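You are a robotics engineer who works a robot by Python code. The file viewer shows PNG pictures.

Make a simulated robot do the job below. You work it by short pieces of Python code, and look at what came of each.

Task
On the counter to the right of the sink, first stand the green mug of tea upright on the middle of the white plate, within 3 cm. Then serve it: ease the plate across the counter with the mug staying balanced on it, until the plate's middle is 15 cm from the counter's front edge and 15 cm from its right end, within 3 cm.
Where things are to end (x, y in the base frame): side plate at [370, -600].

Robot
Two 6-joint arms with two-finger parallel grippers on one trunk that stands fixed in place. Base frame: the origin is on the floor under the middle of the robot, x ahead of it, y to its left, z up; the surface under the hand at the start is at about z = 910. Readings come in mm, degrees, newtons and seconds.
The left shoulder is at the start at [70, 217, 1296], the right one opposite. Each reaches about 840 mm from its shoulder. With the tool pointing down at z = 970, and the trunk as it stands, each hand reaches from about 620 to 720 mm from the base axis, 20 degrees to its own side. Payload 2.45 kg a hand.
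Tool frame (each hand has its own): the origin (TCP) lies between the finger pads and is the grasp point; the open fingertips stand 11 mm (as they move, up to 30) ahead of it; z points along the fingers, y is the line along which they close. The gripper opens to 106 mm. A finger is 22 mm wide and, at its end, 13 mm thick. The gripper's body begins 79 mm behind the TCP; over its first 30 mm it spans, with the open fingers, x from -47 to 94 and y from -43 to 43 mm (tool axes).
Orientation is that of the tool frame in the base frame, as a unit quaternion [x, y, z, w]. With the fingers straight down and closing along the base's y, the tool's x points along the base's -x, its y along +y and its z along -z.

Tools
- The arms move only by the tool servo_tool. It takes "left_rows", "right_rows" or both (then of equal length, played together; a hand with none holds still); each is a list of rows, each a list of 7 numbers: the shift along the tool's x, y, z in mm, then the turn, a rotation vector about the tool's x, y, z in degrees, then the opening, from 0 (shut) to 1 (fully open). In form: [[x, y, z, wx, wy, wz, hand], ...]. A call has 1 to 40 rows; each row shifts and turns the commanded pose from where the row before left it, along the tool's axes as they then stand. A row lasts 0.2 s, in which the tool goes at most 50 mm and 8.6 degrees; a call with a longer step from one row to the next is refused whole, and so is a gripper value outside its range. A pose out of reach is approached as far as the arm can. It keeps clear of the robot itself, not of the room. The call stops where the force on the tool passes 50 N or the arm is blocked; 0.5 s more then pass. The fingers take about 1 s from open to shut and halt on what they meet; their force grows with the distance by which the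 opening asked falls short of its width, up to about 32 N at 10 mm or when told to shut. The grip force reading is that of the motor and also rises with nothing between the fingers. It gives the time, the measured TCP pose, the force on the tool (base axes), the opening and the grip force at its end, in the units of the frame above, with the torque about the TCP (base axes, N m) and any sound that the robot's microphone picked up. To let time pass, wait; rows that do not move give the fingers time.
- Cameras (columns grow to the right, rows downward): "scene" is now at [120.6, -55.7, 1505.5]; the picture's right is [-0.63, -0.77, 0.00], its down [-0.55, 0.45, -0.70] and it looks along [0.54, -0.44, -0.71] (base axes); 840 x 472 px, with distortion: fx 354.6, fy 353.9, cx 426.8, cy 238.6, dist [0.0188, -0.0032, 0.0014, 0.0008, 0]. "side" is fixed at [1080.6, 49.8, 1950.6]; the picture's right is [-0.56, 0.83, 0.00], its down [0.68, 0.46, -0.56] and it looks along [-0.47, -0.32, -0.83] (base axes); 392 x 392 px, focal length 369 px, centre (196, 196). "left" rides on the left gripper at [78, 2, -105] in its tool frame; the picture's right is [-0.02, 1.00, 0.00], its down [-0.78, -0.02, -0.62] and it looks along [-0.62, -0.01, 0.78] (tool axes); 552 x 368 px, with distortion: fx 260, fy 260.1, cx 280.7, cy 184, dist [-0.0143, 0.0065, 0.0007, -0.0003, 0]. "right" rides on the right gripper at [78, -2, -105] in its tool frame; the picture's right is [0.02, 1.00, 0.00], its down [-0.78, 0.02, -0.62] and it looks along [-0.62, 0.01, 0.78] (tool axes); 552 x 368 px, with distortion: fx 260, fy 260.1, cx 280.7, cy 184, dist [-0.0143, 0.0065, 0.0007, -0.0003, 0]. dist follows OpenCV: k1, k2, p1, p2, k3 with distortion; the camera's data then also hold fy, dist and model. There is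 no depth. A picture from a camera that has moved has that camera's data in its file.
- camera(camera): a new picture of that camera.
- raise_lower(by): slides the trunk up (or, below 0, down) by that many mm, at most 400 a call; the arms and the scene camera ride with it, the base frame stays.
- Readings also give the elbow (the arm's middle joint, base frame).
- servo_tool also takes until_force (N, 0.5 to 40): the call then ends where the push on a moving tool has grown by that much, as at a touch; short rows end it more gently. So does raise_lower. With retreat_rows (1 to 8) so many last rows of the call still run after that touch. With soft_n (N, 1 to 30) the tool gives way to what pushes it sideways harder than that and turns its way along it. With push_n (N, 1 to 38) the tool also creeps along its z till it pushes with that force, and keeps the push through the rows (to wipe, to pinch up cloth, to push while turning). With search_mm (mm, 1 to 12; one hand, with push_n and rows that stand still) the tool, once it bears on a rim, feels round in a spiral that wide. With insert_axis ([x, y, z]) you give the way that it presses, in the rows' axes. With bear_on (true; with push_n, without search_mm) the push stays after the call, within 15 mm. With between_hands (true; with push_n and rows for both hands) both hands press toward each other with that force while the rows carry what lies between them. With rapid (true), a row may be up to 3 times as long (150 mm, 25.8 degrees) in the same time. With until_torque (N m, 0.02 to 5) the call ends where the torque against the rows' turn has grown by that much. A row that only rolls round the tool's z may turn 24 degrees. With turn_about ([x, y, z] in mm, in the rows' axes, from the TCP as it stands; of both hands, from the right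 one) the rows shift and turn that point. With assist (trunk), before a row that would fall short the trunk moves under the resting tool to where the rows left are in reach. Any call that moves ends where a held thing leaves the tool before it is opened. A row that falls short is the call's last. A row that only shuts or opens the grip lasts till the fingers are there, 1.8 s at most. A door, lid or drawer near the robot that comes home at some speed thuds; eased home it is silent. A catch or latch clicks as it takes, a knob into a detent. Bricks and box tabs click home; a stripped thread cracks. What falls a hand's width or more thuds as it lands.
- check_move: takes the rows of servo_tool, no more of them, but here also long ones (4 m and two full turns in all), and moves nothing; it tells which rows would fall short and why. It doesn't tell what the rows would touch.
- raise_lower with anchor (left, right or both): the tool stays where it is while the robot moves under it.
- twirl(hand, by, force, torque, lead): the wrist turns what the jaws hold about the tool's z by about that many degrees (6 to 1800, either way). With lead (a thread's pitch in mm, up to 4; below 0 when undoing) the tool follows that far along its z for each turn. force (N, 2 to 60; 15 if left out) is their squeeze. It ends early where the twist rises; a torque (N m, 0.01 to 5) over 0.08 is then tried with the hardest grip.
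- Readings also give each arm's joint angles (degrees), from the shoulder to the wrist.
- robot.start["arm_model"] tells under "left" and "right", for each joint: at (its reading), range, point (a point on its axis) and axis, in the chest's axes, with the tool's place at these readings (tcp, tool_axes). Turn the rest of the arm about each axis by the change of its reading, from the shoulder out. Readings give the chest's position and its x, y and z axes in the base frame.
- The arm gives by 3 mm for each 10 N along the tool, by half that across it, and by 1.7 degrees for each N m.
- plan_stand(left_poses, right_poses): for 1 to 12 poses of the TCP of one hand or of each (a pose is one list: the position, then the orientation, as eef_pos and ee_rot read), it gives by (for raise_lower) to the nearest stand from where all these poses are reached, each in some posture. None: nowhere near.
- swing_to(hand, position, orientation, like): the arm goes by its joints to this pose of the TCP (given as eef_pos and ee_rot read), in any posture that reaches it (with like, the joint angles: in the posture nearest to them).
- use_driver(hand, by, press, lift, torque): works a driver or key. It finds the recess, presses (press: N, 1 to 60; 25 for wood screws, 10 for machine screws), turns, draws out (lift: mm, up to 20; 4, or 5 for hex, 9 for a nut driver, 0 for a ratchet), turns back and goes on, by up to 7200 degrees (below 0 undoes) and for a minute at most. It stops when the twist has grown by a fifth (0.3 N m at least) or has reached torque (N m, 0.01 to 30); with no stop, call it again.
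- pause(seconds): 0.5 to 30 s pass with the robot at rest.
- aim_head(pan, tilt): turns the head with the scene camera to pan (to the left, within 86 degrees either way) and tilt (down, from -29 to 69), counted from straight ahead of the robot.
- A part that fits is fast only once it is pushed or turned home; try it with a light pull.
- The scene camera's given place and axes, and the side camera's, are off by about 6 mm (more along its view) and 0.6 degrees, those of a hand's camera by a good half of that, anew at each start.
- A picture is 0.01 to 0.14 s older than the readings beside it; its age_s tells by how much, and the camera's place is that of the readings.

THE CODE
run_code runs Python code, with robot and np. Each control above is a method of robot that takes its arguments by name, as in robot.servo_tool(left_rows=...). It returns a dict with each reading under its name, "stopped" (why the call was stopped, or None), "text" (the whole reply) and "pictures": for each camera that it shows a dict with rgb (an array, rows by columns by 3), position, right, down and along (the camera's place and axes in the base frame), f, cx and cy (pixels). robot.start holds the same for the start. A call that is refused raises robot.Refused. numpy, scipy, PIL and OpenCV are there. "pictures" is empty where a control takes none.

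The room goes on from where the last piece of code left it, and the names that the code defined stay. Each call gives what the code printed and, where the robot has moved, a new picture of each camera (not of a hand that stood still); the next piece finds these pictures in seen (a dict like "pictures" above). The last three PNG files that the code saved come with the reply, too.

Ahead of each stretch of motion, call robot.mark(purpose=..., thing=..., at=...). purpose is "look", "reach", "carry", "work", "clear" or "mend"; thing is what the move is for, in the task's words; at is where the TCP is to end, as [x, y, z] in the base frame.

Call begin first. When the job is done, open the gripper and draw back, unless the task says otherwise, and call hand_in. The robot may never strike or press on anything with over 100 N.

Request:
begin()

```text
The code runs in /workdir/runs/start0.
clock: 0.0
left_eef_pos: [641.7, 214.9, 1040.4]
left_ee_rot: [0.0, 1.0, 0.001, -0.001]
left_contact_force: [0.0, 1.2, 0.9]
left_ft_torque: [0.03, 0.01, 0.03]
left_gripper_width: 106.2
left_finger_force: 0.1
left_joint angles: [55.4, 0.0, 0.0, 59.2, 0.0, -114.4, 0.0]
left_elbow: [330.9, 219.9, 1151.2]
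right_eef_pos: [410.2, -444.2, 1233.4]
right_ee_rot: [0.0, 1.0, 0.001, -0.001]
right_contact_force: [0.5, -0.3, 0.5]
right_ft_torque: [0.01, -0.01, -0.01]
right_gripper_width: 105.9
right_finger_force: 0.1
right_joint angles: [6.1, 117.8, 0.0, 102.6, 118.4, -90.0, 11.1]
right_elbow: [82.1, -479.6, 1436.3]
trunk travel left (down, up): [-769.0, 171.0]
chest position: [4.3, -1.3, 1294.2]
chest axes: [[1.0, 0.0002, -0.0031], [-0.0002, 1.0, 0.0011], [0.0031, -0.0011, 1.0]]
head pan, tilt: [-39.4, 45.4]
at 0 s; pictures: scene, right, left, side
```

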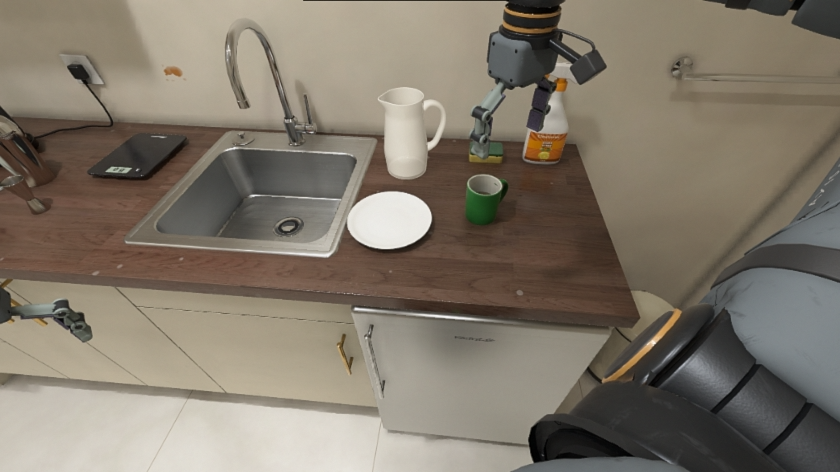

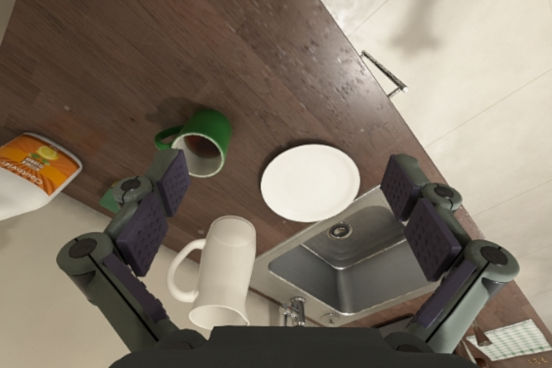

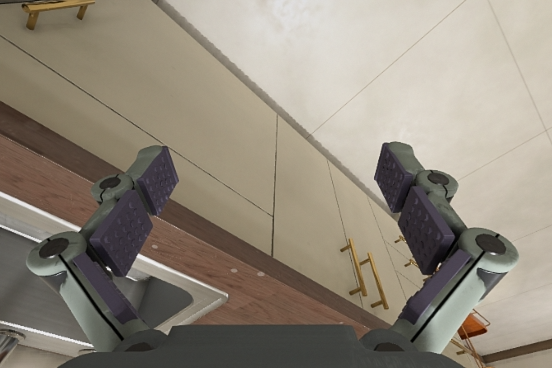

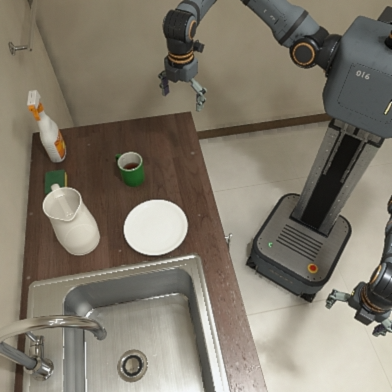

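```python
from PIL import Image
import cv2, json
S=robot.start
print(S.keys())
for k,p in S['pictures'].items():
    print(k,{a:b for a,b in p.items() if a!='rgb'})
print(S['arm_model'])
P=S['pictures']
def crop(p,box,name,s=5):
    im=Image.fromarray(p['rgb']).crop(box); im=im.resize((im.width*s,im.height*s),Image.BICUBIC); im.save(name)
crop(P['scene'],(330,130,660,340),'a.png',4)
crop(P['right'],(130,80,400,260),'b.png',5)
crop(P['side'],(20,90,240,290),'c.png',5)
```

```text
dict_keys(['stopped', 'text', 'clock', 'left_eef_pos', 'left_ee_rot', 'left_contact_force', 'left_ft_torque', 'left_gripper_width', 'left_finger_force', 'left_joint angles', 'left_elbow', 'right_eef_pos', 'right_ee_rot', 'right_contact_force', 'right_ft_torque', 'right_gripper_width', 'right_finger_force', 'right_joint angles', 'right_elbow', 'trunk travel left (down, up)', 'chest position', 'chest axes', 'head pan, tilt', 'pictures', 'arm_model'])
scene {'position': array([ 120.6,  -55.7, 1505.5]), 'right': array([-0.6342, -0.7731,  0.0011]), 'down': array([-0.5524,  0.4522, -0.7003]), 'along': array([ 0.5409, -0.4447, -0.7139]), 'f': 354.6, 'cx': 426.8, 'cy': 238.6, 'fy': 353.9, 'dist': array([ 0.0188, -0.0032,  0.0014,  0.0008,  0.    ]), 'model': 'radial', 'age_s': 0.037}
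right {'position': array([ 331.7, -446.2, 1338.8]), 'right': array([-0.0208,  0.9998,  0.0013]), 'down': array([0.7843, 0.0156, 0.6202]), 'along': array([ 0.6201,  0.0139, -0.7844]), 'f': 260.0, 'cx': 280.7, 'cy': 184.0, 'fy': 260.1, 'dist': array([-0.0143,  0.0065,  0.0007, -0.0003,  0.    ]), 'model': 'radial', 'age_s': 0.051}
left {'position': array([ 562.6,  217.1, 1143.9]), 'right': array([2.190e-02, 9.998e-01, 6.000e-04]), 'down': array([ 0.7844, -0.0175,  0.62  ]), 'along': array([ 0.6198, -0.0131, -0.7846]), 'f': 260.0, 'cx': 280.7, 'cy': 184.0, 'fy': 260.1, 'dist': array([-0.0143,  0.0065,  0.0007, -0.0003,  0.    ]), 'model': 'radial', 'age_s': 0.021}
side {'position': array([1080.6,   49.8, 1950.6]), 'right': array([-0.5605,  0.8282,  0.    ]), 'down': array([ 0.6834,  0.4625, -0.5649]), 'along': array([-0.4678, -0.3166, -0.8252]), 'f': 369.3, 'cx': 196.0, 'cy': 196.0, 'age_s': 0.104}
{'left': {'at': [55.4, 0.02, 0.0, 59.16, 0.02, -114.44, -0.01], 'range': [[-66.0, 170.0], [-23.0, 147.0], [0.0, 0.0], [2.0, 144.0], [-164.0, 164.0], [-115.0, 55.0], [-172.0, 172.0]], 'point': [[65.9, 149.1, 0.5], [65.9, 218.2, 0.4], [139.6, 218.1, -50.1], [328.2, 218.1, -143.4], [434.2, 218.1, -127.1], [633.3, 218.3, -35.3], [633.6, 218.2, -90.3]], 'axis': [[0.0, -1.0, 0.0011], [0.5653, 0.0009, 0.8249], [0.0, 0.0, 0.0], [0.0003, -1.0, 0.001], [-0.9082, -0.0006, -0.4185], [0.0001, -1.0, 0.0012], [-0.0053, 0.0012, 1.0]], 'slides': [False, False, False, False, False, False, False], 'tcp': [634.5, 218.0, -252.3], 'tool_axes': [[-1.0, 0.0001, -0.0053], [0.0001, 1.0, -0.0012], [0.0053, -0.0012, -1.0]]}, 'right': {'at': [6.06, 117.79, 0.0, 102.56, 118.37, -90.0, 11.06], 'range': [[-66.0, 170.0], [-23.0, 147.0], [0.0, 0.0], [2.0, 144.0], [-164.0, 164.0], [-115.0, 55.0], [-172.0, 172.0]],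 'point': [[65.9, -146.2, 0.8], [65.9, -215.2, 0.9], [61.4, -294.1, 42.4], [80.3, -478.3, 142.3], [186.4, -484.0, 157.0], [401.6, -441.8, 158.1], [401.9, -441.9, 103.1]], 'axis': [[0.0, -1.0, 0.0011], [-0.9941, -0.0001, -0.1086], [0.0, 0.0, 0.0], [-0.0961, 0.4672, 0.8789], [0.9813, 0.1924, 0.005], [0.1924, -0.9813, 0.0021], [0.0053, -0.0011, -1.0]], 'slides': [False, False, False, False, False, False, False], 'tcp': [402.7, -442.1, -58.9], 'tool_axes': [[-1.0, -0.0006, -0.0053], [-0.0006, 1.0, -0.0011], [0.0053, -0.0011, -1.0]]}}
at 0 s; pictures: a.png, b.png, c.png
```

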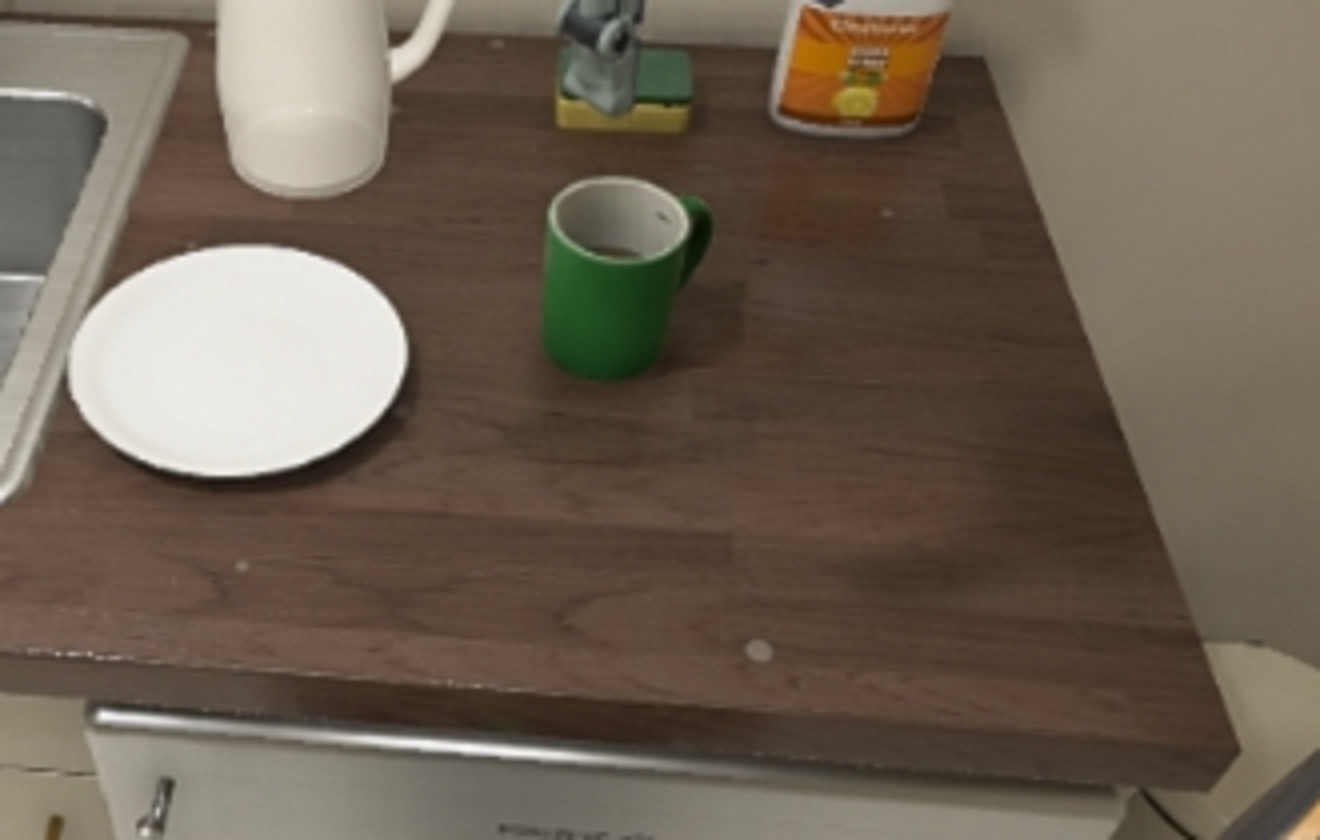

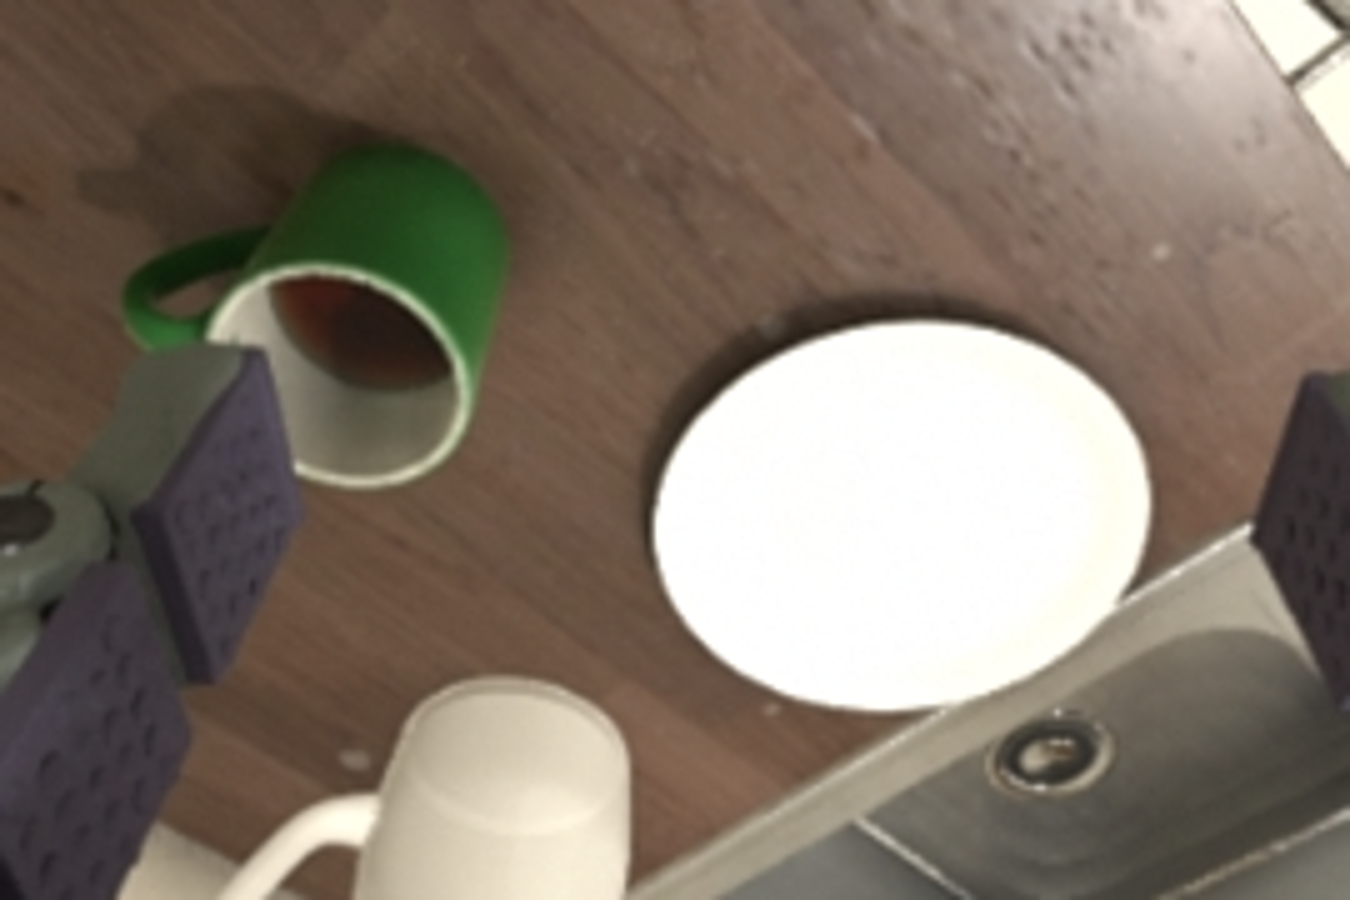

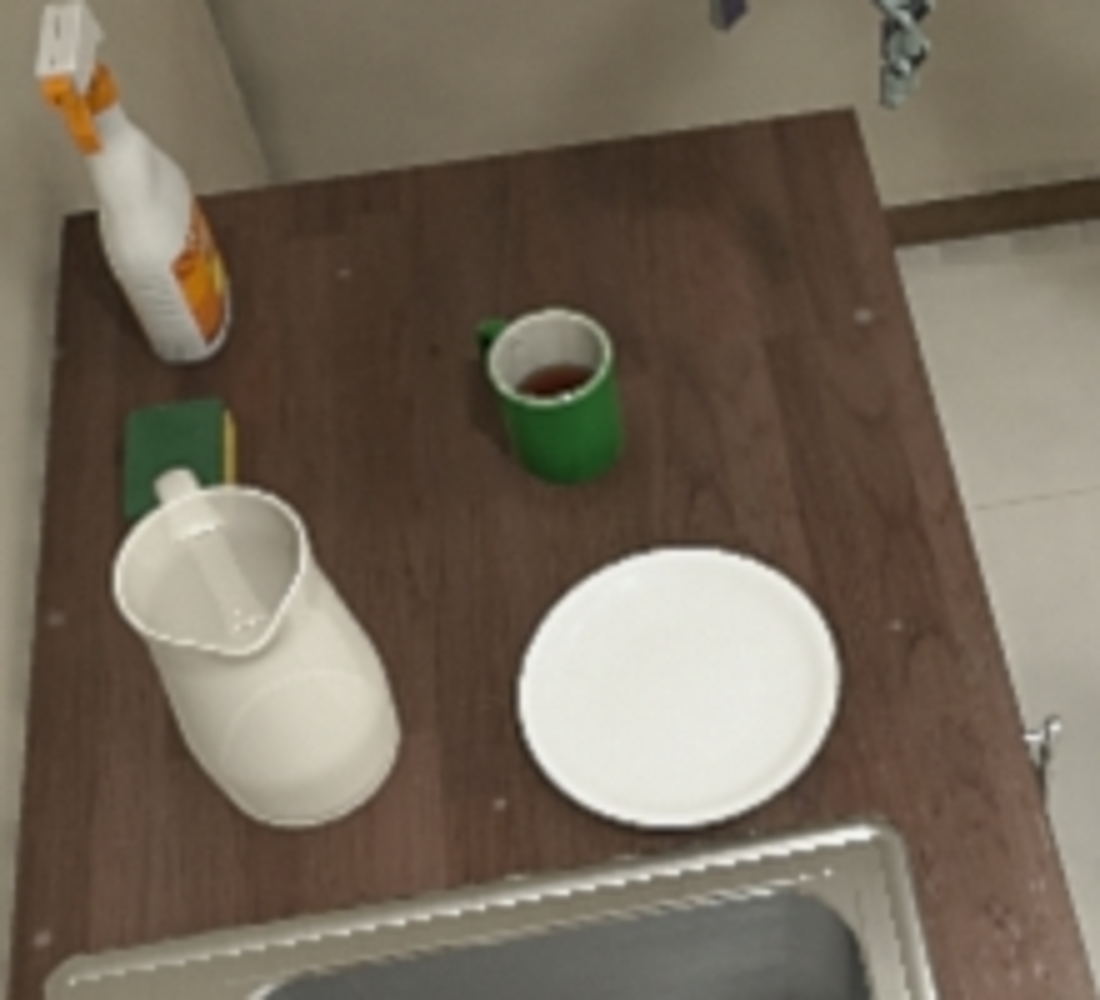

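```python
from scipy.optimize import least_squares
from scipy.spatial.transform import Rotation as Rot
def KD(p):
    K=np.array([[p['f'],0,p['cx']],[0,p.get('fy',p['f']),p['cy']],[0,0,1.]])
    return K,np.array(p.get('dist',np.zeros(5)),float)
def CR(p):
    return np.array([p['right'],p['down'],p['along']],float)
def ray(p,uv):
    K,D=KD(p); uv=np.array(uv,float).reshape(-1,1,2)
    n=cv2.undistortPoints(uv,K,D).reshape(-1,2)
    d=np.c_[n,np.ones(len(n))]@CR(p)
    return d/np.linalg.norm(d,axis=1)[:,None]
def onz(p,uv,z):
    d=ray(p,uv); o=np.array(p['position'])
    return o+d*((z-o[2])/d[:,2])[:,None]
def proj(p,X):
    K,D=KD(p); X=np.array(X,float).reshape(-1,3)
    Xc=(X-p['position'])@CR(p).T
    return cv2.projectPoints(Xc,np.zeros(3),np.zeros(3),K,D)[0].reshape(-1,2)
def tri(obs):
    A=np.zeros((3,3));b=np.zeros(3)
    for p,uv in obs:
        d=ray(p,uv)[0];M=np.eye(3)-np.outer(d,d);A+=M;b+=M@p['position']
    X=np.linalg.solve(A,b)
    return X,[np.round(proj(p,X)[0]-uv,1) for p,uv in obs]
np.set_printoptions(precision=1,suppress=True)
a=lambda x,y:(330+(x+.5)/4-.5,130+(y+.5)/4-.5)
b=lambda x,y:(130+(x+.5)/5-.5,80+(y+.5)/5-.5)
c=lambda x,y:(20+(x+.5)/5-.5,90+(y+.5)/5-.5)
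sc,ri,si=P['scene'],P['right'],P['side']
print('spot1',tri([(sc,a(759,651)),(si,c(863,316))]))
print('spot2',tri([(sc,a(242,566)),(si,c(897,625)),(ri,b(1161,251))]))
print('spot3',tri([(sc,a(886,213)),(si,c(344,272))]))
print('spot4',tri([(sc,a(191,246)),(si,c(500,804)),(ri,b(771,709))]))
print('corner',tri([(sc,a(1240,748)),(si,c(853,108))]))
print('corner back',tri([(sc,a(985,57)),(si,c(64,215))]))
for z in (910,):
  print(onz(sc,[a(1240,748),a(985,57),a(0,652),a(500,688)],z))
  print(onz(si,[c(853,108),c(64,215),c(1100,985)],z))
def contour(p,seed,thr,box):
    im=p['rgb'].astype(float); g=im.min(2)
    x0,y0,x1,y1=box;s=4
    gg=cv2.resize(g[y0:y1,x0:x1],None,fx=s,fy=s,interpolation=cv2.INTER_CUBIC)
    m=(gg>thr).astype(np.uint8)
    m=cv2.morphologyEx(m,cv2.MORPH_OPEN,cv2.getStructuringElement(cv2.MORPH_ELLIPSE,(25,25)))
    n,l=cv2.connectedComponents(m)
    m=(l==l[(seed[1]-y0)*s,(seed[0]-x0)*s]).astype(np.uint8)
    cs=cv2.findContours(m,cv2.RETR_EXTERNAL,cv2.CHAIN_APPROX_NONE)[0][0][:,0,:]
    return (cs+.5)/s-.5+[x0,y0]
pl={'scene':contour(sc,(390,220),170,(335,180,445,260)),'right':contour(ri,(310,183),200,(250,135,370,230)),'side':contour(si,(156,227),170,(115,190,195,265))}
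def circ(X):
    A=np.c_[2*X[:,:2],np.ones(len(X))];s=np.linalg.lstsq(A,(X[:,:2]**2).sum(1),rcond=None)[0]
    r=np.sqrt(s[2]+s[0]**2+s[1]**2);return s[:2],r,np.std(np.linalg.norm(X[:,:2]-s[:2],axis=1))
for z in (915,925,935):
    for k in pl: print(z,k,circ(onz(P[k],pl[k],z)))
mg={'scene':[a(548,217),a(560,192),a(585,179),a(615,176),a(650,183),a(678,200),a(690,225),a(678,249),a(650,261),a(620,263),a(585,256),a(560,240)],
'right':[b(206,338),b(225,295),b(265,270),b(320,262),b(380,276),b(430,311),b(463,360),b(471,410),b(450,455),b(410,482),b(360,489),b(310,478)],
'side':[c(487,365),c(497,332),c(525,313),c(560,308),c(595,322),c(612,352),c(603,382),c(575,401),c(540,406),c(505,394)]}
for z in (990,1000,1010,1020):
    for k in mg: print(z,k,circ(onz(P[k],mg[k],z)))
```

```text
spot1 (array([ 333.9, -474.5,  906.7]), [array([-1. ,  0.8]), array([-0.4, -0.5])])
spot2 (array([ 544.3, -298.8,  911.6]), [array([-1.3,  0.9]), array([ 0.6, -0.7]), array([-2.3,  1.1])])
spot3 (array([ 519.6, -823.4,  911.4]), [array([-1.2,  1. ]), array([-0.5, -0.9])])
spot4 (array([ 790.8, -431.9,  909.5]), [array([-0.6,  1.9]), array([ 0.3, -0.5]), array([-1.4,  1.9])])
corner (array([ 151.4, -609.8,  904.8]), [array([-1.7,  1.2]), array([-0.4, -0.8])])
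corner back (array([  596. , -1047.3,   911.3]), [array([-1.6,  1.4]), array([-0.7, -1.5])])
[[  150.4  -609.9   910. ]
 [  598.9 -1060.9   910. ]
 [  577.9  -174.9   910. ]
 [  399.8  -357.5   910. ]]
[[  159.   -602.3   910. ]
 [  599.3 -1040.3   910. ]
 [  685.1   -64.    910. ]]
915 scene (array([ 684.4, -398.2]), np.float64(103.96362923113662), np.float64(0.5010854261877161))
915 right (array([ 674.3, -377.7]), np.float64(102.33731650885251), np.float64(0.3330600102925705))
915 side (array([ 662.8, -391.1]), np.float64(101.46314670937393), np.float64(0.3613265881655279))
925 scene (array([ 674.8, -392.4]), np.float64(102.20302585719826), np.float64(0.4925996442031589))
925 right (array([ 666.3, -379.3]), np.float64(99.92256151808192), np.float64(0.3252011143441795))
925 side (array([ 666.8, -386.8]), np.float64(100.48339442364787), np.float64(0.35783753265987667))
935 scene (array([ 665.3, -386.6]), np.float64(100.4424224832589), np.float64(0.48411386221860087))
935 right (array([ 658.2, -381. ]), np.float64(97.50780652730585), np.float64(0.31734221839578364))
935 side (array([ 670.9, -382.5]), np.float64(99.50364213792629), np.float64(0.3543484771542269))
990 scene (array([ 565.5, -599.5]), np.float64(42.80224104241738), np.float64(0.4490512115513375))
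990 right (array([ 553.9, -572.6]), np.float64(41.69898853093278), np.float64(0.38517796570871465))
990 side (array([ 542.8, -584.9]), np.float64(42.791584193243516), np.float64(0.9184483692300955))
1000 scene (array([ 556.8, -589. ]), np.float64(41.971935687575076), np.float64(0.44034022781610244))
1000 right (array([ 547.5, -568.9]), np.float64(40.50349000653799), np.float64(0.37413501944412725))
1000 side (array([ 548.4, -578.3]), np.float64(42.346116941593564), np.float64(0.9088871744639673))
1010 scene (array([ 548.2, -578.4]), np.float64(41.14163033271919), np.float64(0.4316292440808722))
1010 right (array([ 541.1, -565.3]), np.float64(39.30799148213487), np.float64(0.36309207317956704))
1010 side (array([ 554. , -571.7]), np.float64(41.90064968995164), np.float64(0.899325979697926))
1020 scene (array([ 539.6, -567.9]), np.float64(40.31132497788064), np.float64(0.42291826034561836))
1020 right (array([ 534.8, -561.7]), np.float64(38.11249295774172), np.float64(0.35204912691494394))
1020 side (array([ 559.6, -565.1]), np.float64(41.45518243831028), np.float64(0.8897647849318456))
at 0 s; pictures: none, as the robot has not moved
```

```python
def adj(p,d):
    q=dict(p); R=Rot.from_rotvec(np.radians(d[3:])).as_matrix()
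    M=CR(p); u,s,vt=np.linalg.svd(M); M=u@vt
    q['position']=np.array(p['position'])+d[:3]@M
    q['right'],q['down'],q['along']=R@M
    return q
spots=[{'scene':a(759,651),'side':c(863,316)},{'scene':a(242,566),'side':c(897,625),'right':b(1161,251)},{'scene':a(886,213),'side':c(344,272)},{'scene':a(191,246),'side':c(500,804),'right':b(771,709)},{'scene':a(1240,748),'side':c(853,108)},{'scene':a(985,57),'side':c(64,215)}]
names=['scene','right','side']
def res(x):
    cams={k:adj(P[k],x[6*i:6*i+6]) for i,k in enumerate(names)}
    r=[x[0:6]/[4,4,6,.4,.4,.4],x[6:12]/[2,2,3,.25,.25,.25],x[12:18]/[4,4,6,.4,.4,.4],[(x[18]-910)/3]]
    for j,s in enumerate(spots):
        X=[x[27+2*j],x[28+2*j],x[18]]
        for k in s: r.append((proj(cams[k],X)[0]-s[k])/.4)
    for k in names:
        pts=pl[k][::len(pl[k])//16]
        r.append((np.linalg.norm(onz(cams[k],pts,x[21])[:,:2]-x[19:21],axis=1)-x[22])/1.2)
        r.append((np.linalg.norm(onz(cams[k],mg[k],x[25])[:,:2]-x[23:25],axis=1)-x[26])/1.2)
    return np.concatenate(r)
x0=np.r_[np.zeros(18),910,667,-383,930,100,547,-570,1008,41,np.ravel([onz(sc,s['scene'],910)[0,:2] for s in spots])]
o=least_squares(res,x0);x=o.x
sd=np.sqrt(np.diag(np.linalg.inv(o.jac.T@o.jac)))
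print(o.cost,x[:18].reshape(3,6).round(2),x[18:27],sd[18:27],x[27:].reshape(-1,2))
C0={k:adj(P[k],x[6*i:6*i+6]) for i,k in enumerate(names)}
CAL={k:x[6*i:6*i+6].copy() for i,k in enumerate(names)}
def ortho(p,z,name,xr=(100,950),yr=(-900,-150),s=1.4,marks=[]):
    xs=np.arange(xr[0],xr[1],1/s);ys=np.arange(yr[1],yr[0],-1/s)
    X,Y=np.meshgrid(xs,ys);uv=proj(p,np.c_[X.ravel(),Y.ravel(),np.full(X.size,z)]).astype(np.float32)
    im=cv2.remap(np.ascontiguousarray(p['rgb']),uv[:,0].reshape(X.shape),uv[:,1].reshape(X.shape),cv2.INTER_CUBIC)
    for gx in range((xr[0]+99)//100*100,xr[1],100):
        u=int((gx-xr[0])*s);cv2.line(im,(u,0),(u,im.shape[0]),(0,200,255),1);cv2.putText(im,str(gx),(u+2,12),0,.45,(255,255,0))
    for gy in range((yr[0]+99)//100*100,yr[1],100):
        v=int((yr[1]-gy)*s);cv2.line(im,(0,v),(im.shape[1],v),(0,200,255),1);cv2.putText(im,str(gy),(2,v-2),0,.45,(255,255,0))
    for mx,my,mr in marks: cv2.circle(im,(int(round((mx-xr[0])*s)),int(round((yr[1]-my)*s))),int(round(mr*s)),(255,0,0),1)
    Image.fromarray(im).save(name)
ortho(C0['scene'],911,'a.png');ortho(C0['side'],911,'b.png');ortho(C0['right'],911,'c.png')
print('handle',tri([(C0['scene'],a(709,215)),(C0['right'],b(127,305)),(C0['side'],c(483,326))]))
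```

```text
17.696457293702473 [[-2.9  2.7  5.2  0.3  0.1 -0.2]
 [-0.6  0.6 -3.1  0.1 -0.   0.3]
 [ 0.   0.5  2.5 -0.  -0.3 -0.1]] [ 909.4  664.6 -380.3  929.7   99.8  546.6 -569.5 1004.8   41. ] [2.4 2.5 2.4 2.4 0.5 2.4 2.6 2.2 0.3] [[  332.2  -464.6]
 [  543.1  -294.7]
 [  515.9  -812.9]
 [  788.2  -428. ]
 [  152.1  -596.5]
 [  591.  -1034.8]]
handle (array([ 536.4, -641.4,  978.5]), [array([ 0.2, -0. ]), array([-0.2,  0.2]), array([0.1, 0.1])])
at 0 s; pictures: a.png, b.png, c.png
```

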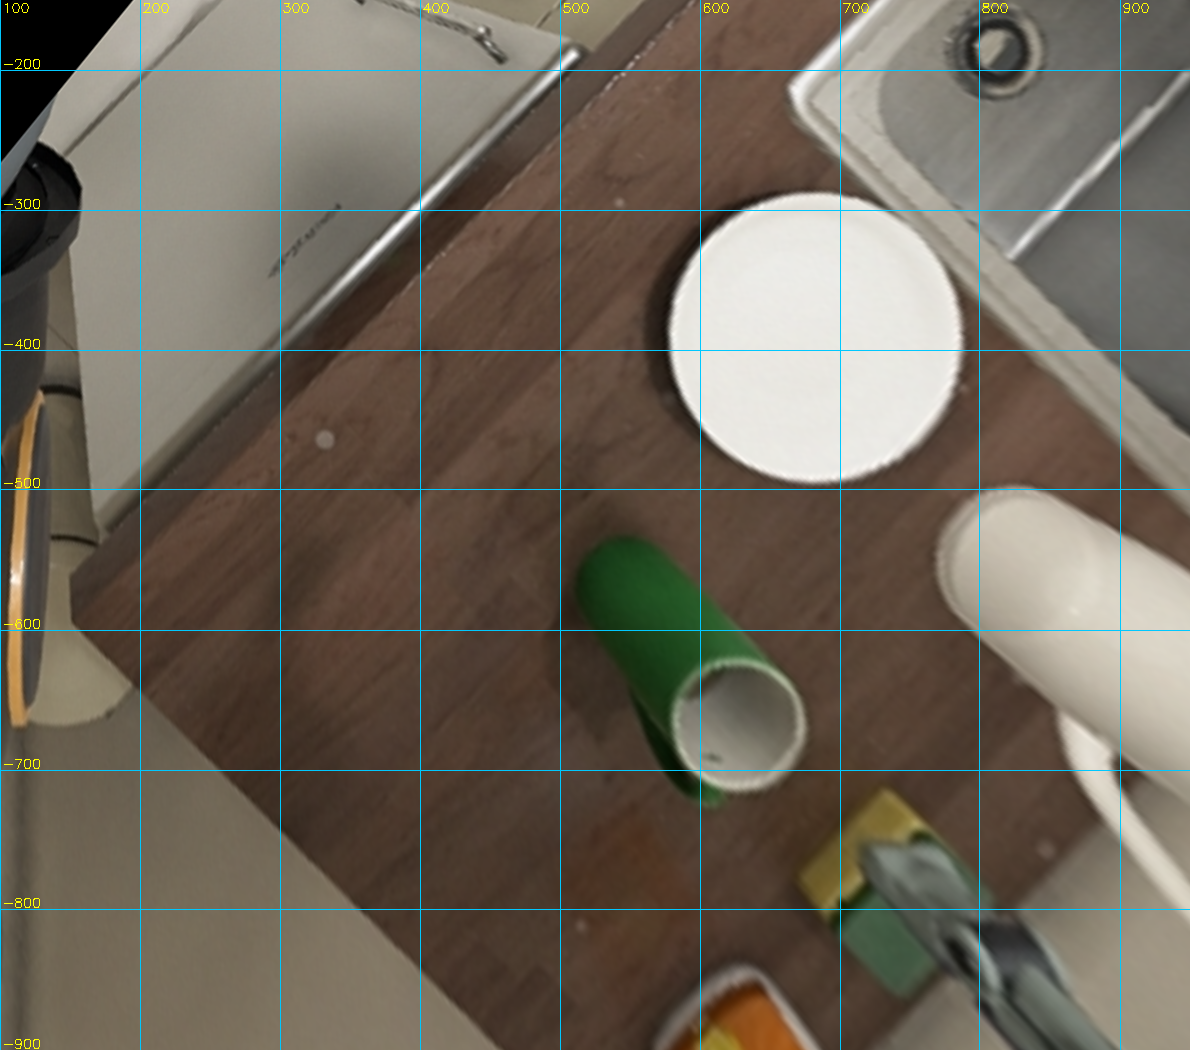

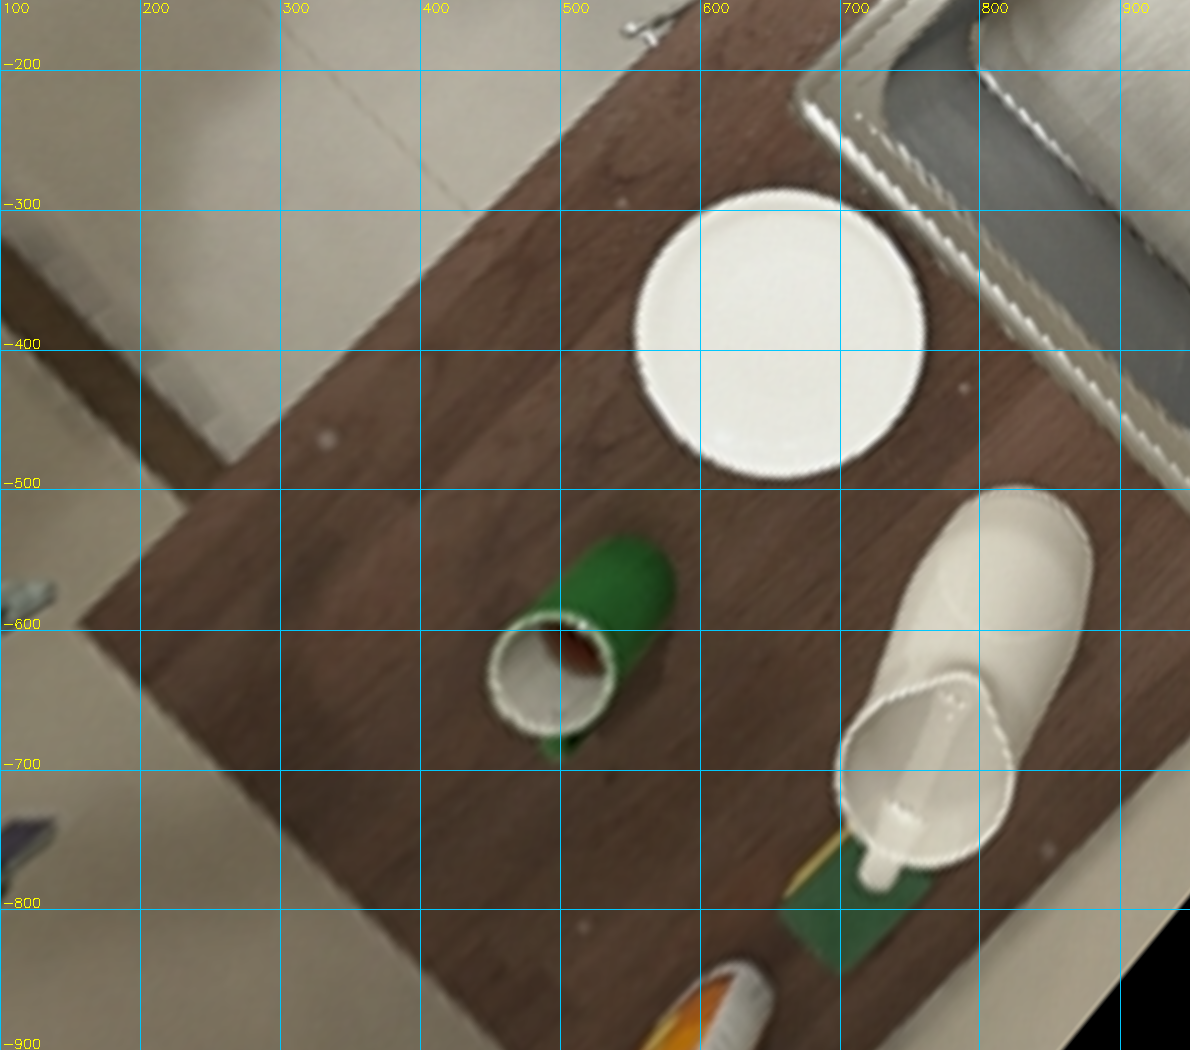

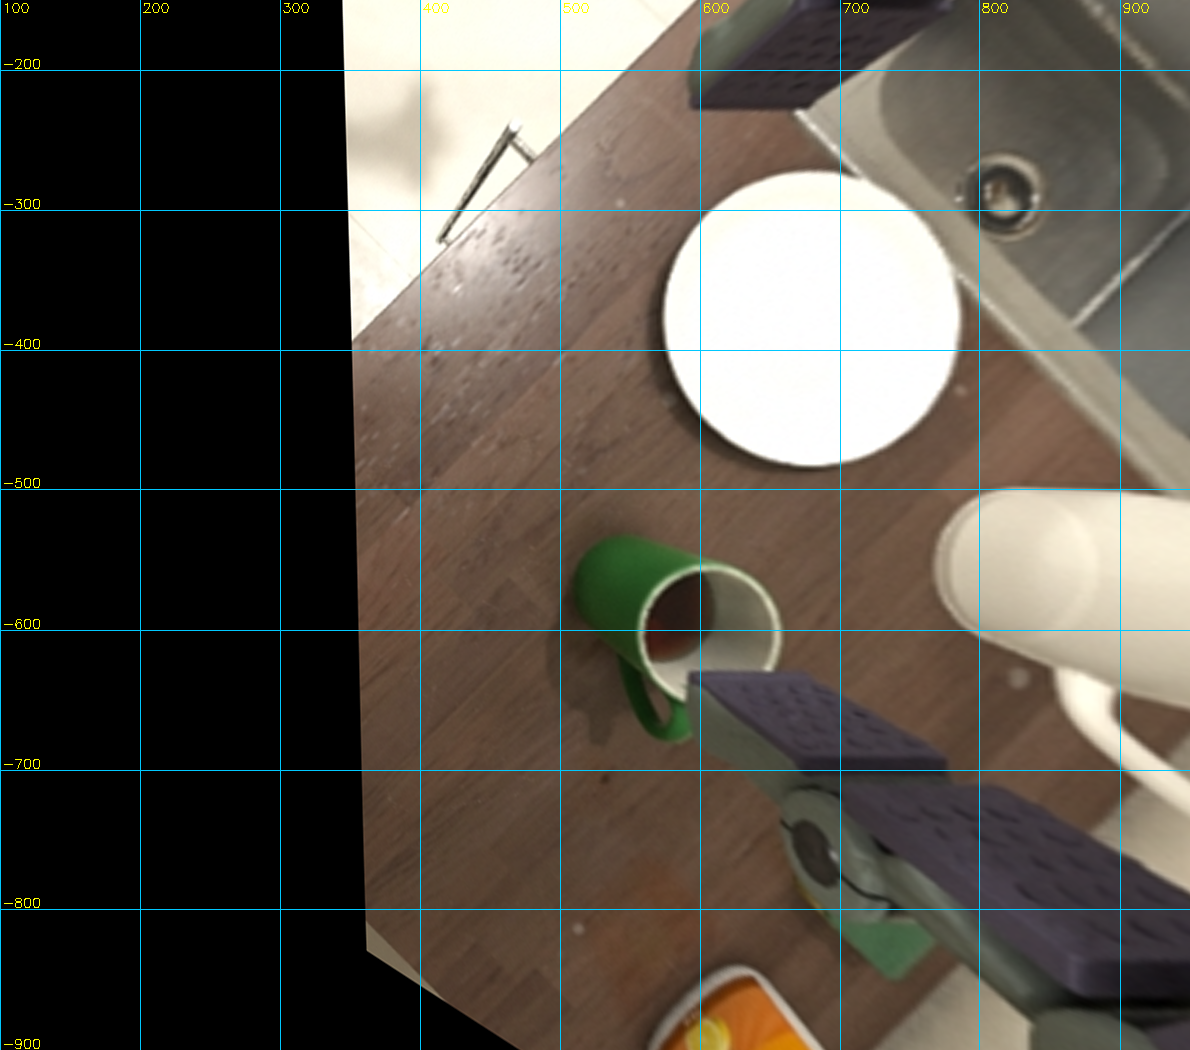

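```python
crop(P['left'],(350,125,540,368),'a.png',4)
crop(P['scene'],(455,0,625,170),'b.png',6)
def Rht(psi,tau):
    p,t=np.radians([psi,tau]);z=np.array([np.sin(t)*np.cos(p),np.sin(t)*np.sin(p),-np.cos(t)]);y=np.array([-np.sin(p),np.cos(p),0]);return Rot.from_matrix(np.c_[np.cross(y,z),y,z])
def rows_from(p0,R0,poses):
    rows=[];p=np.array(p0,float);R=R0
    for q,Rq,g in poses:
        q=np.array(q,float)
        rows.append([*map(float,R.inv().apply(q-p)),*map(float,np.degrees((R.inv()*Rq).as_rotvec())),float(g)]);p=q;R=Rq
    return rows
p0=np.array(S['right_eef_pos']);R0=Rot.from_quat(S['right_ee_rot'])
seq=[([530,-523,1075],Rht(-70,25),1),([546.6,-569.5,982],Rht(-70,25),1),([664.6,-380.3,1030],Rht(-70,25),1),([664.6,-380.3,988],Rht(-70,25),1),([660,-300,1060],Rht(-85,15),1)]
for psi in (-90,-95,-100,-105,-110):
    ph=np.radians(psi+180);q=np.r_[np.array([664.6,-380.3])+108*np.array([np.cos(ph),np.sin(ph)]),931]
    r=robot.check_move(right_rows=rows_from(p0,R0,seq+[(q,Rht(psi,6),1)]));print(psi,q,r['text'])
    print(robot.plan_stand(right_poses=[[*q,*Rht(psi,6).as_quat()]])['text'])
```

```text
-90 [ 664.6 -272.3  931. ] right hand would fall short: row 3, 4, 5, 6 (row 3: joint 2 at its end (1 is at the shoulder); short by 180.0 mm and 0.0 degrees; another posture of the arm reaches the last pose; with assist the robot looks for a place from which the rows are in reach)
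by: None
-95 [ 674.  -272.7  931. ] right hand would fall short: row 3, 4, 5, 6 (row 3: joint 2 at its end (1 is at the shoulder); short by 180.0 mm and 0.0 degrees; another posture of the arm reaches the last pose; with assist the robot looks for a place from which the rows are in reach)
by: None
-100 [ 683.4 -273.9  931. ] right hand would fall short: row 3, 4, 5, 6 (row 3: joint 2 at its end (1 is at the shoulder); short by 180.0 mm and 0.0 degrees; the last pose is in reach with the trunk moved by -50.0 mm; with assist the robot looks for a place from which the rows are in reach)
by: None
-105 [ 692.6 -276.   931. ] right hand would fall short: row 3, 4, 5, 6 (row 3: joint 2 at its end (1 is at the shoulder); short by 180.0 mm and 0.0 degrees; no clear posture reaches the last pose from here; it does with the tool turned by [15.0, -26.0, 2.0] degrees about the base axes; with assist the robot looks for a place from which the rows are in reach)
by: None
-110 [ 701.5 -278.8  931. ] right hand would fall short: row 3, 4, 5, 6 (row 3: joint 2 at its end (1 is at the shoulder); short by 180.0 mm and 0.0 degrees; no clear posture reaches the last pose from here; it does with the tool turned by [13.0, -27.0, 2.0] degrees about the base axes; with assist the robot looks for a place from which the rows are in reach)
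by: None
at 0 s; pictures: scene, side, a.png, b.png
```

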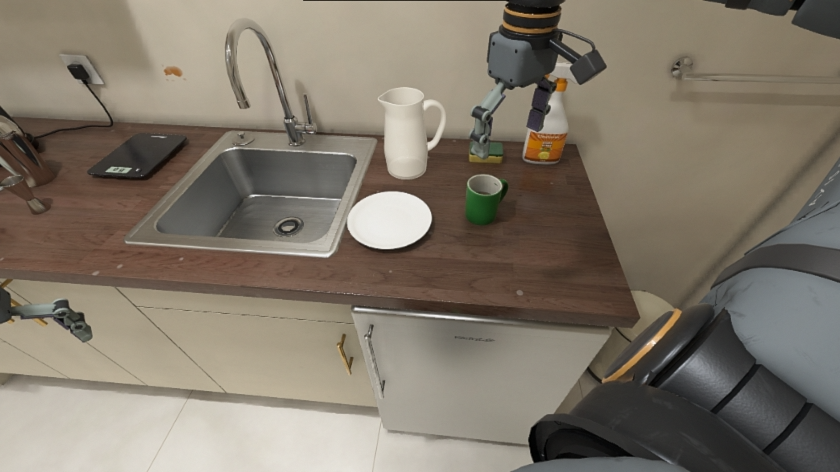

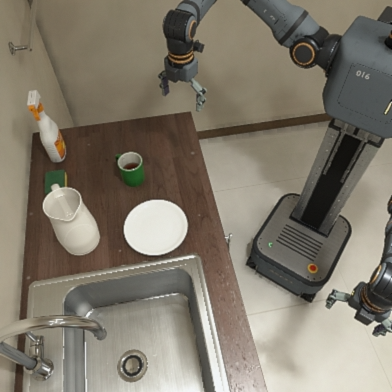

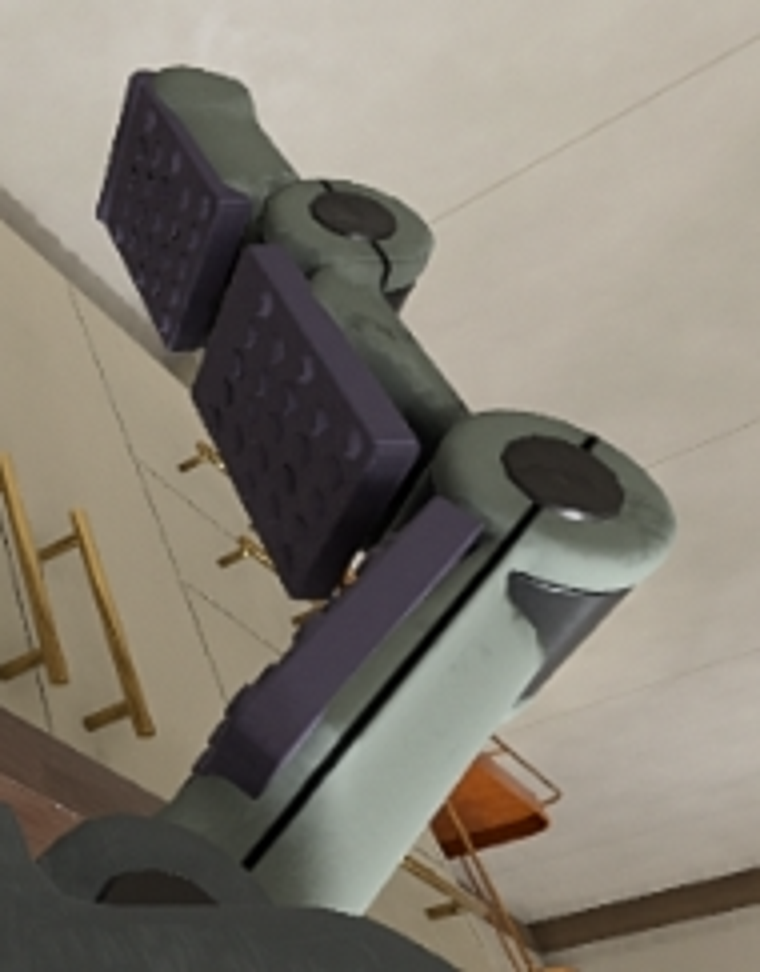

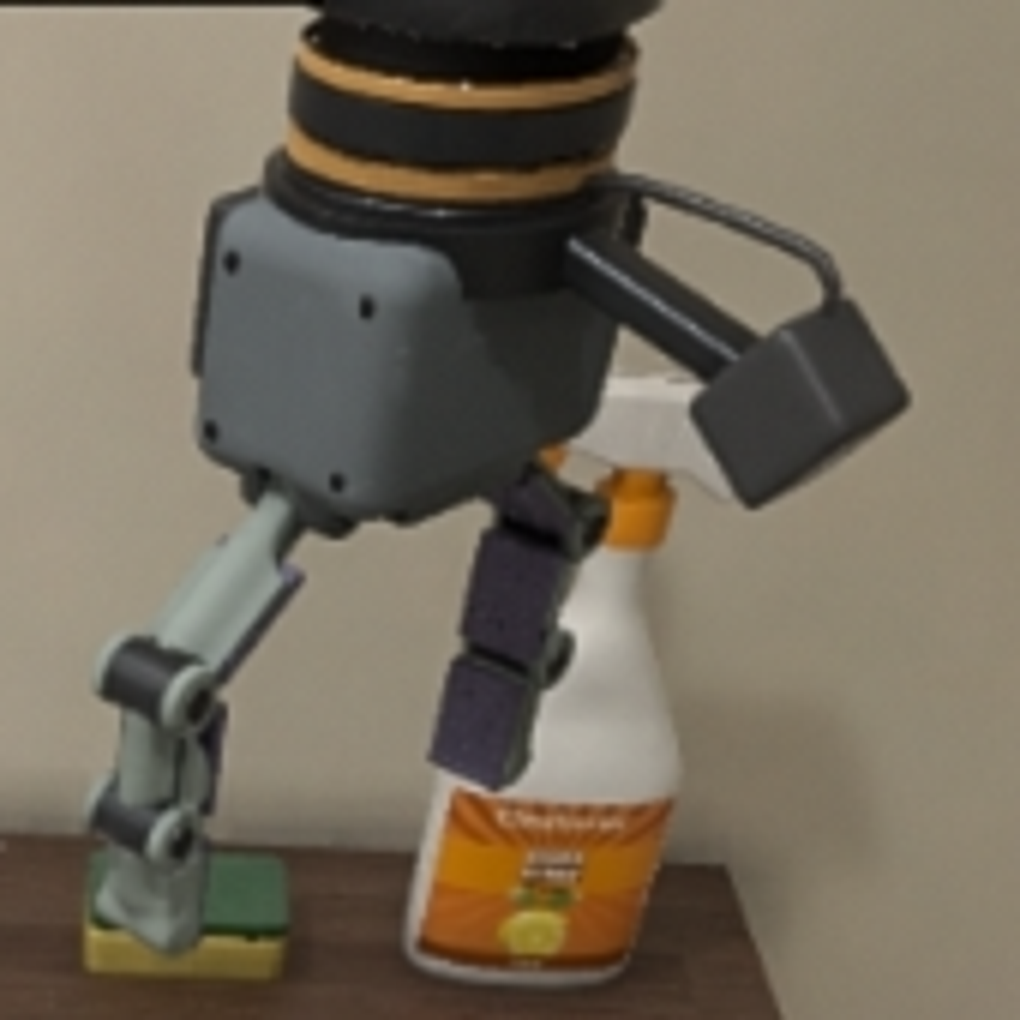

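```python
AM=S['arm_model']['right']
CH=np.array(S['chest position']);CA=np.array(S['chest axes'])
def fk(q,dz=0):
    pts=np.array(AM['point']+[AM['tcp']],float);ax=np.array(AM['axis'],float);T=np.array(AM['tool_axes'],float)
    for i in range(7):
        if i==2: continue
        R=Rot.from_rotvec(ax[i]/np.linalg.norm(ax[i])*np.radians(q[i]-AM['at'][i]))
        pts[i+1:]=R.apply(pts[i+1:]-pts[i])+pts[i]
        if i<6: ax[i+1:]=R.apply(ax[i+1:])
        T=R.apply(T)
    return pts@CA+CH+[0,0,dz],Rot.from_matrix((T@CA).T)
print(fk(AM['at'])[0])
idx=[0,1,3,4,5,6];RG=np.array(AM['range'])[idx]
def ik(p,R,q0,dz=0):
    def f(v):
        q=np.zeros(7);q[idx]=v;pts,Rq=fk(q,dz)
        return np.r_[pts[-1]-p,200*(Rq*R.inv()).as_rotvec()]
    o=least_squares(f,np.clip(np.array(q0,float)[idx],RG[:,0]+.01,RG[:,1]-.01),bounds=(RG[:,0],RG[:,1]),max_nfev=60)
    q=np.zeros(7);q[idx]=o.x;return q,np.linalg.norm(o.fun)
def allik(p,R,dz=0,n=20):
    rng=np.random.default_rng(0);out=[]
    for _ in range(n):
        q0=np.zeros(7);q0[idx]=rng.uniform(RG[:,0],RG[:,1]);q,e=ik(np.array(p,float),R,q0,dz)
        if e<1 and not any(np.abs(q-o).max()<2 for o in out): out.append(q)
    return out
for p,R,g in seq+[([674,-272.7,931],Rht(-95,6),1),([450,-552,931],Rht(-150,6),1)]:
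    print(p)
    for q in allik(p,R): print('   ',q,'elbow',fk(q)[0][3])
```

```text
[[  70.2 -147.5 1294.6]
 [  70.2 -216.5 1294.7]
 [  65.9 -295.4 1336.1]
 [  85.1 -479.7 1435.7]
 [ 191.3 -485.4 1450.1]
 [ 406.5 -443.2 1450.6]
 [ 406.6 -443.2 1395.6]
 [ 406.9 -443.3 1233.6]]
[530, -523, 1075]
    [-38.  138.1   0.   89.5 -73.9  47.9 -89.4] elbow [ 229.9 -415.3 1450.9]
    [  31.9   41.9    0.    89.5   16.7 -110.3   58.5] elbow [ 212.3 -415.2 1122.2]
    [-38.  138.1   0.   89.5 106.1 -47.9  90.6] elbow [ 229.9 -415.3 1450.9]
[546.6, -569.5, 982]
    [-58.6 140.1   0.   73.7 -64.7  35.8 -96.5] elbow [ 280.5 -407.4 1388.3]
    [-58.6 140.1   0.   73.8 115.3 -35.8  83.6] elbow [ 280.5 -407.4 1388.3]
    [ 29.4  39.9   0.   73.7  14.3 -92.9  55.6] elbow [ 208.1 -407.2 1110.2]
[664.6, -380.3, 1030]
    [ 52.9   9.    0.   57.4 -17.  -98.6  59. ] elbow [ 322.6 -263.  1141.1]
[664.6, -380.3, 988]
    [ 50.4   8.8   0.   54.2 -16.7 -93.4  61.1] elbow [ 315.8 -261.8 1130.1]
[660, -300, 1060]
    [  61.2    3.     0.    50.5  -14.2 -109.2   77.4] elbow [ 345.  -232.1 1177.6]
[674, -272.7, 931]
[450, -552, 931]
    [-59.9 129.9   0.   72.5 -40.4  47.3 -45.3] elbow [ 250.3 -444.8 1364.8]
    [  19.3   50.1    0.    72.5   42.7 -101.9  135.8] elbow [ 161.3 -444.7 1124.1]
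at 0 s; pictures: none, as the robot has not moved
```

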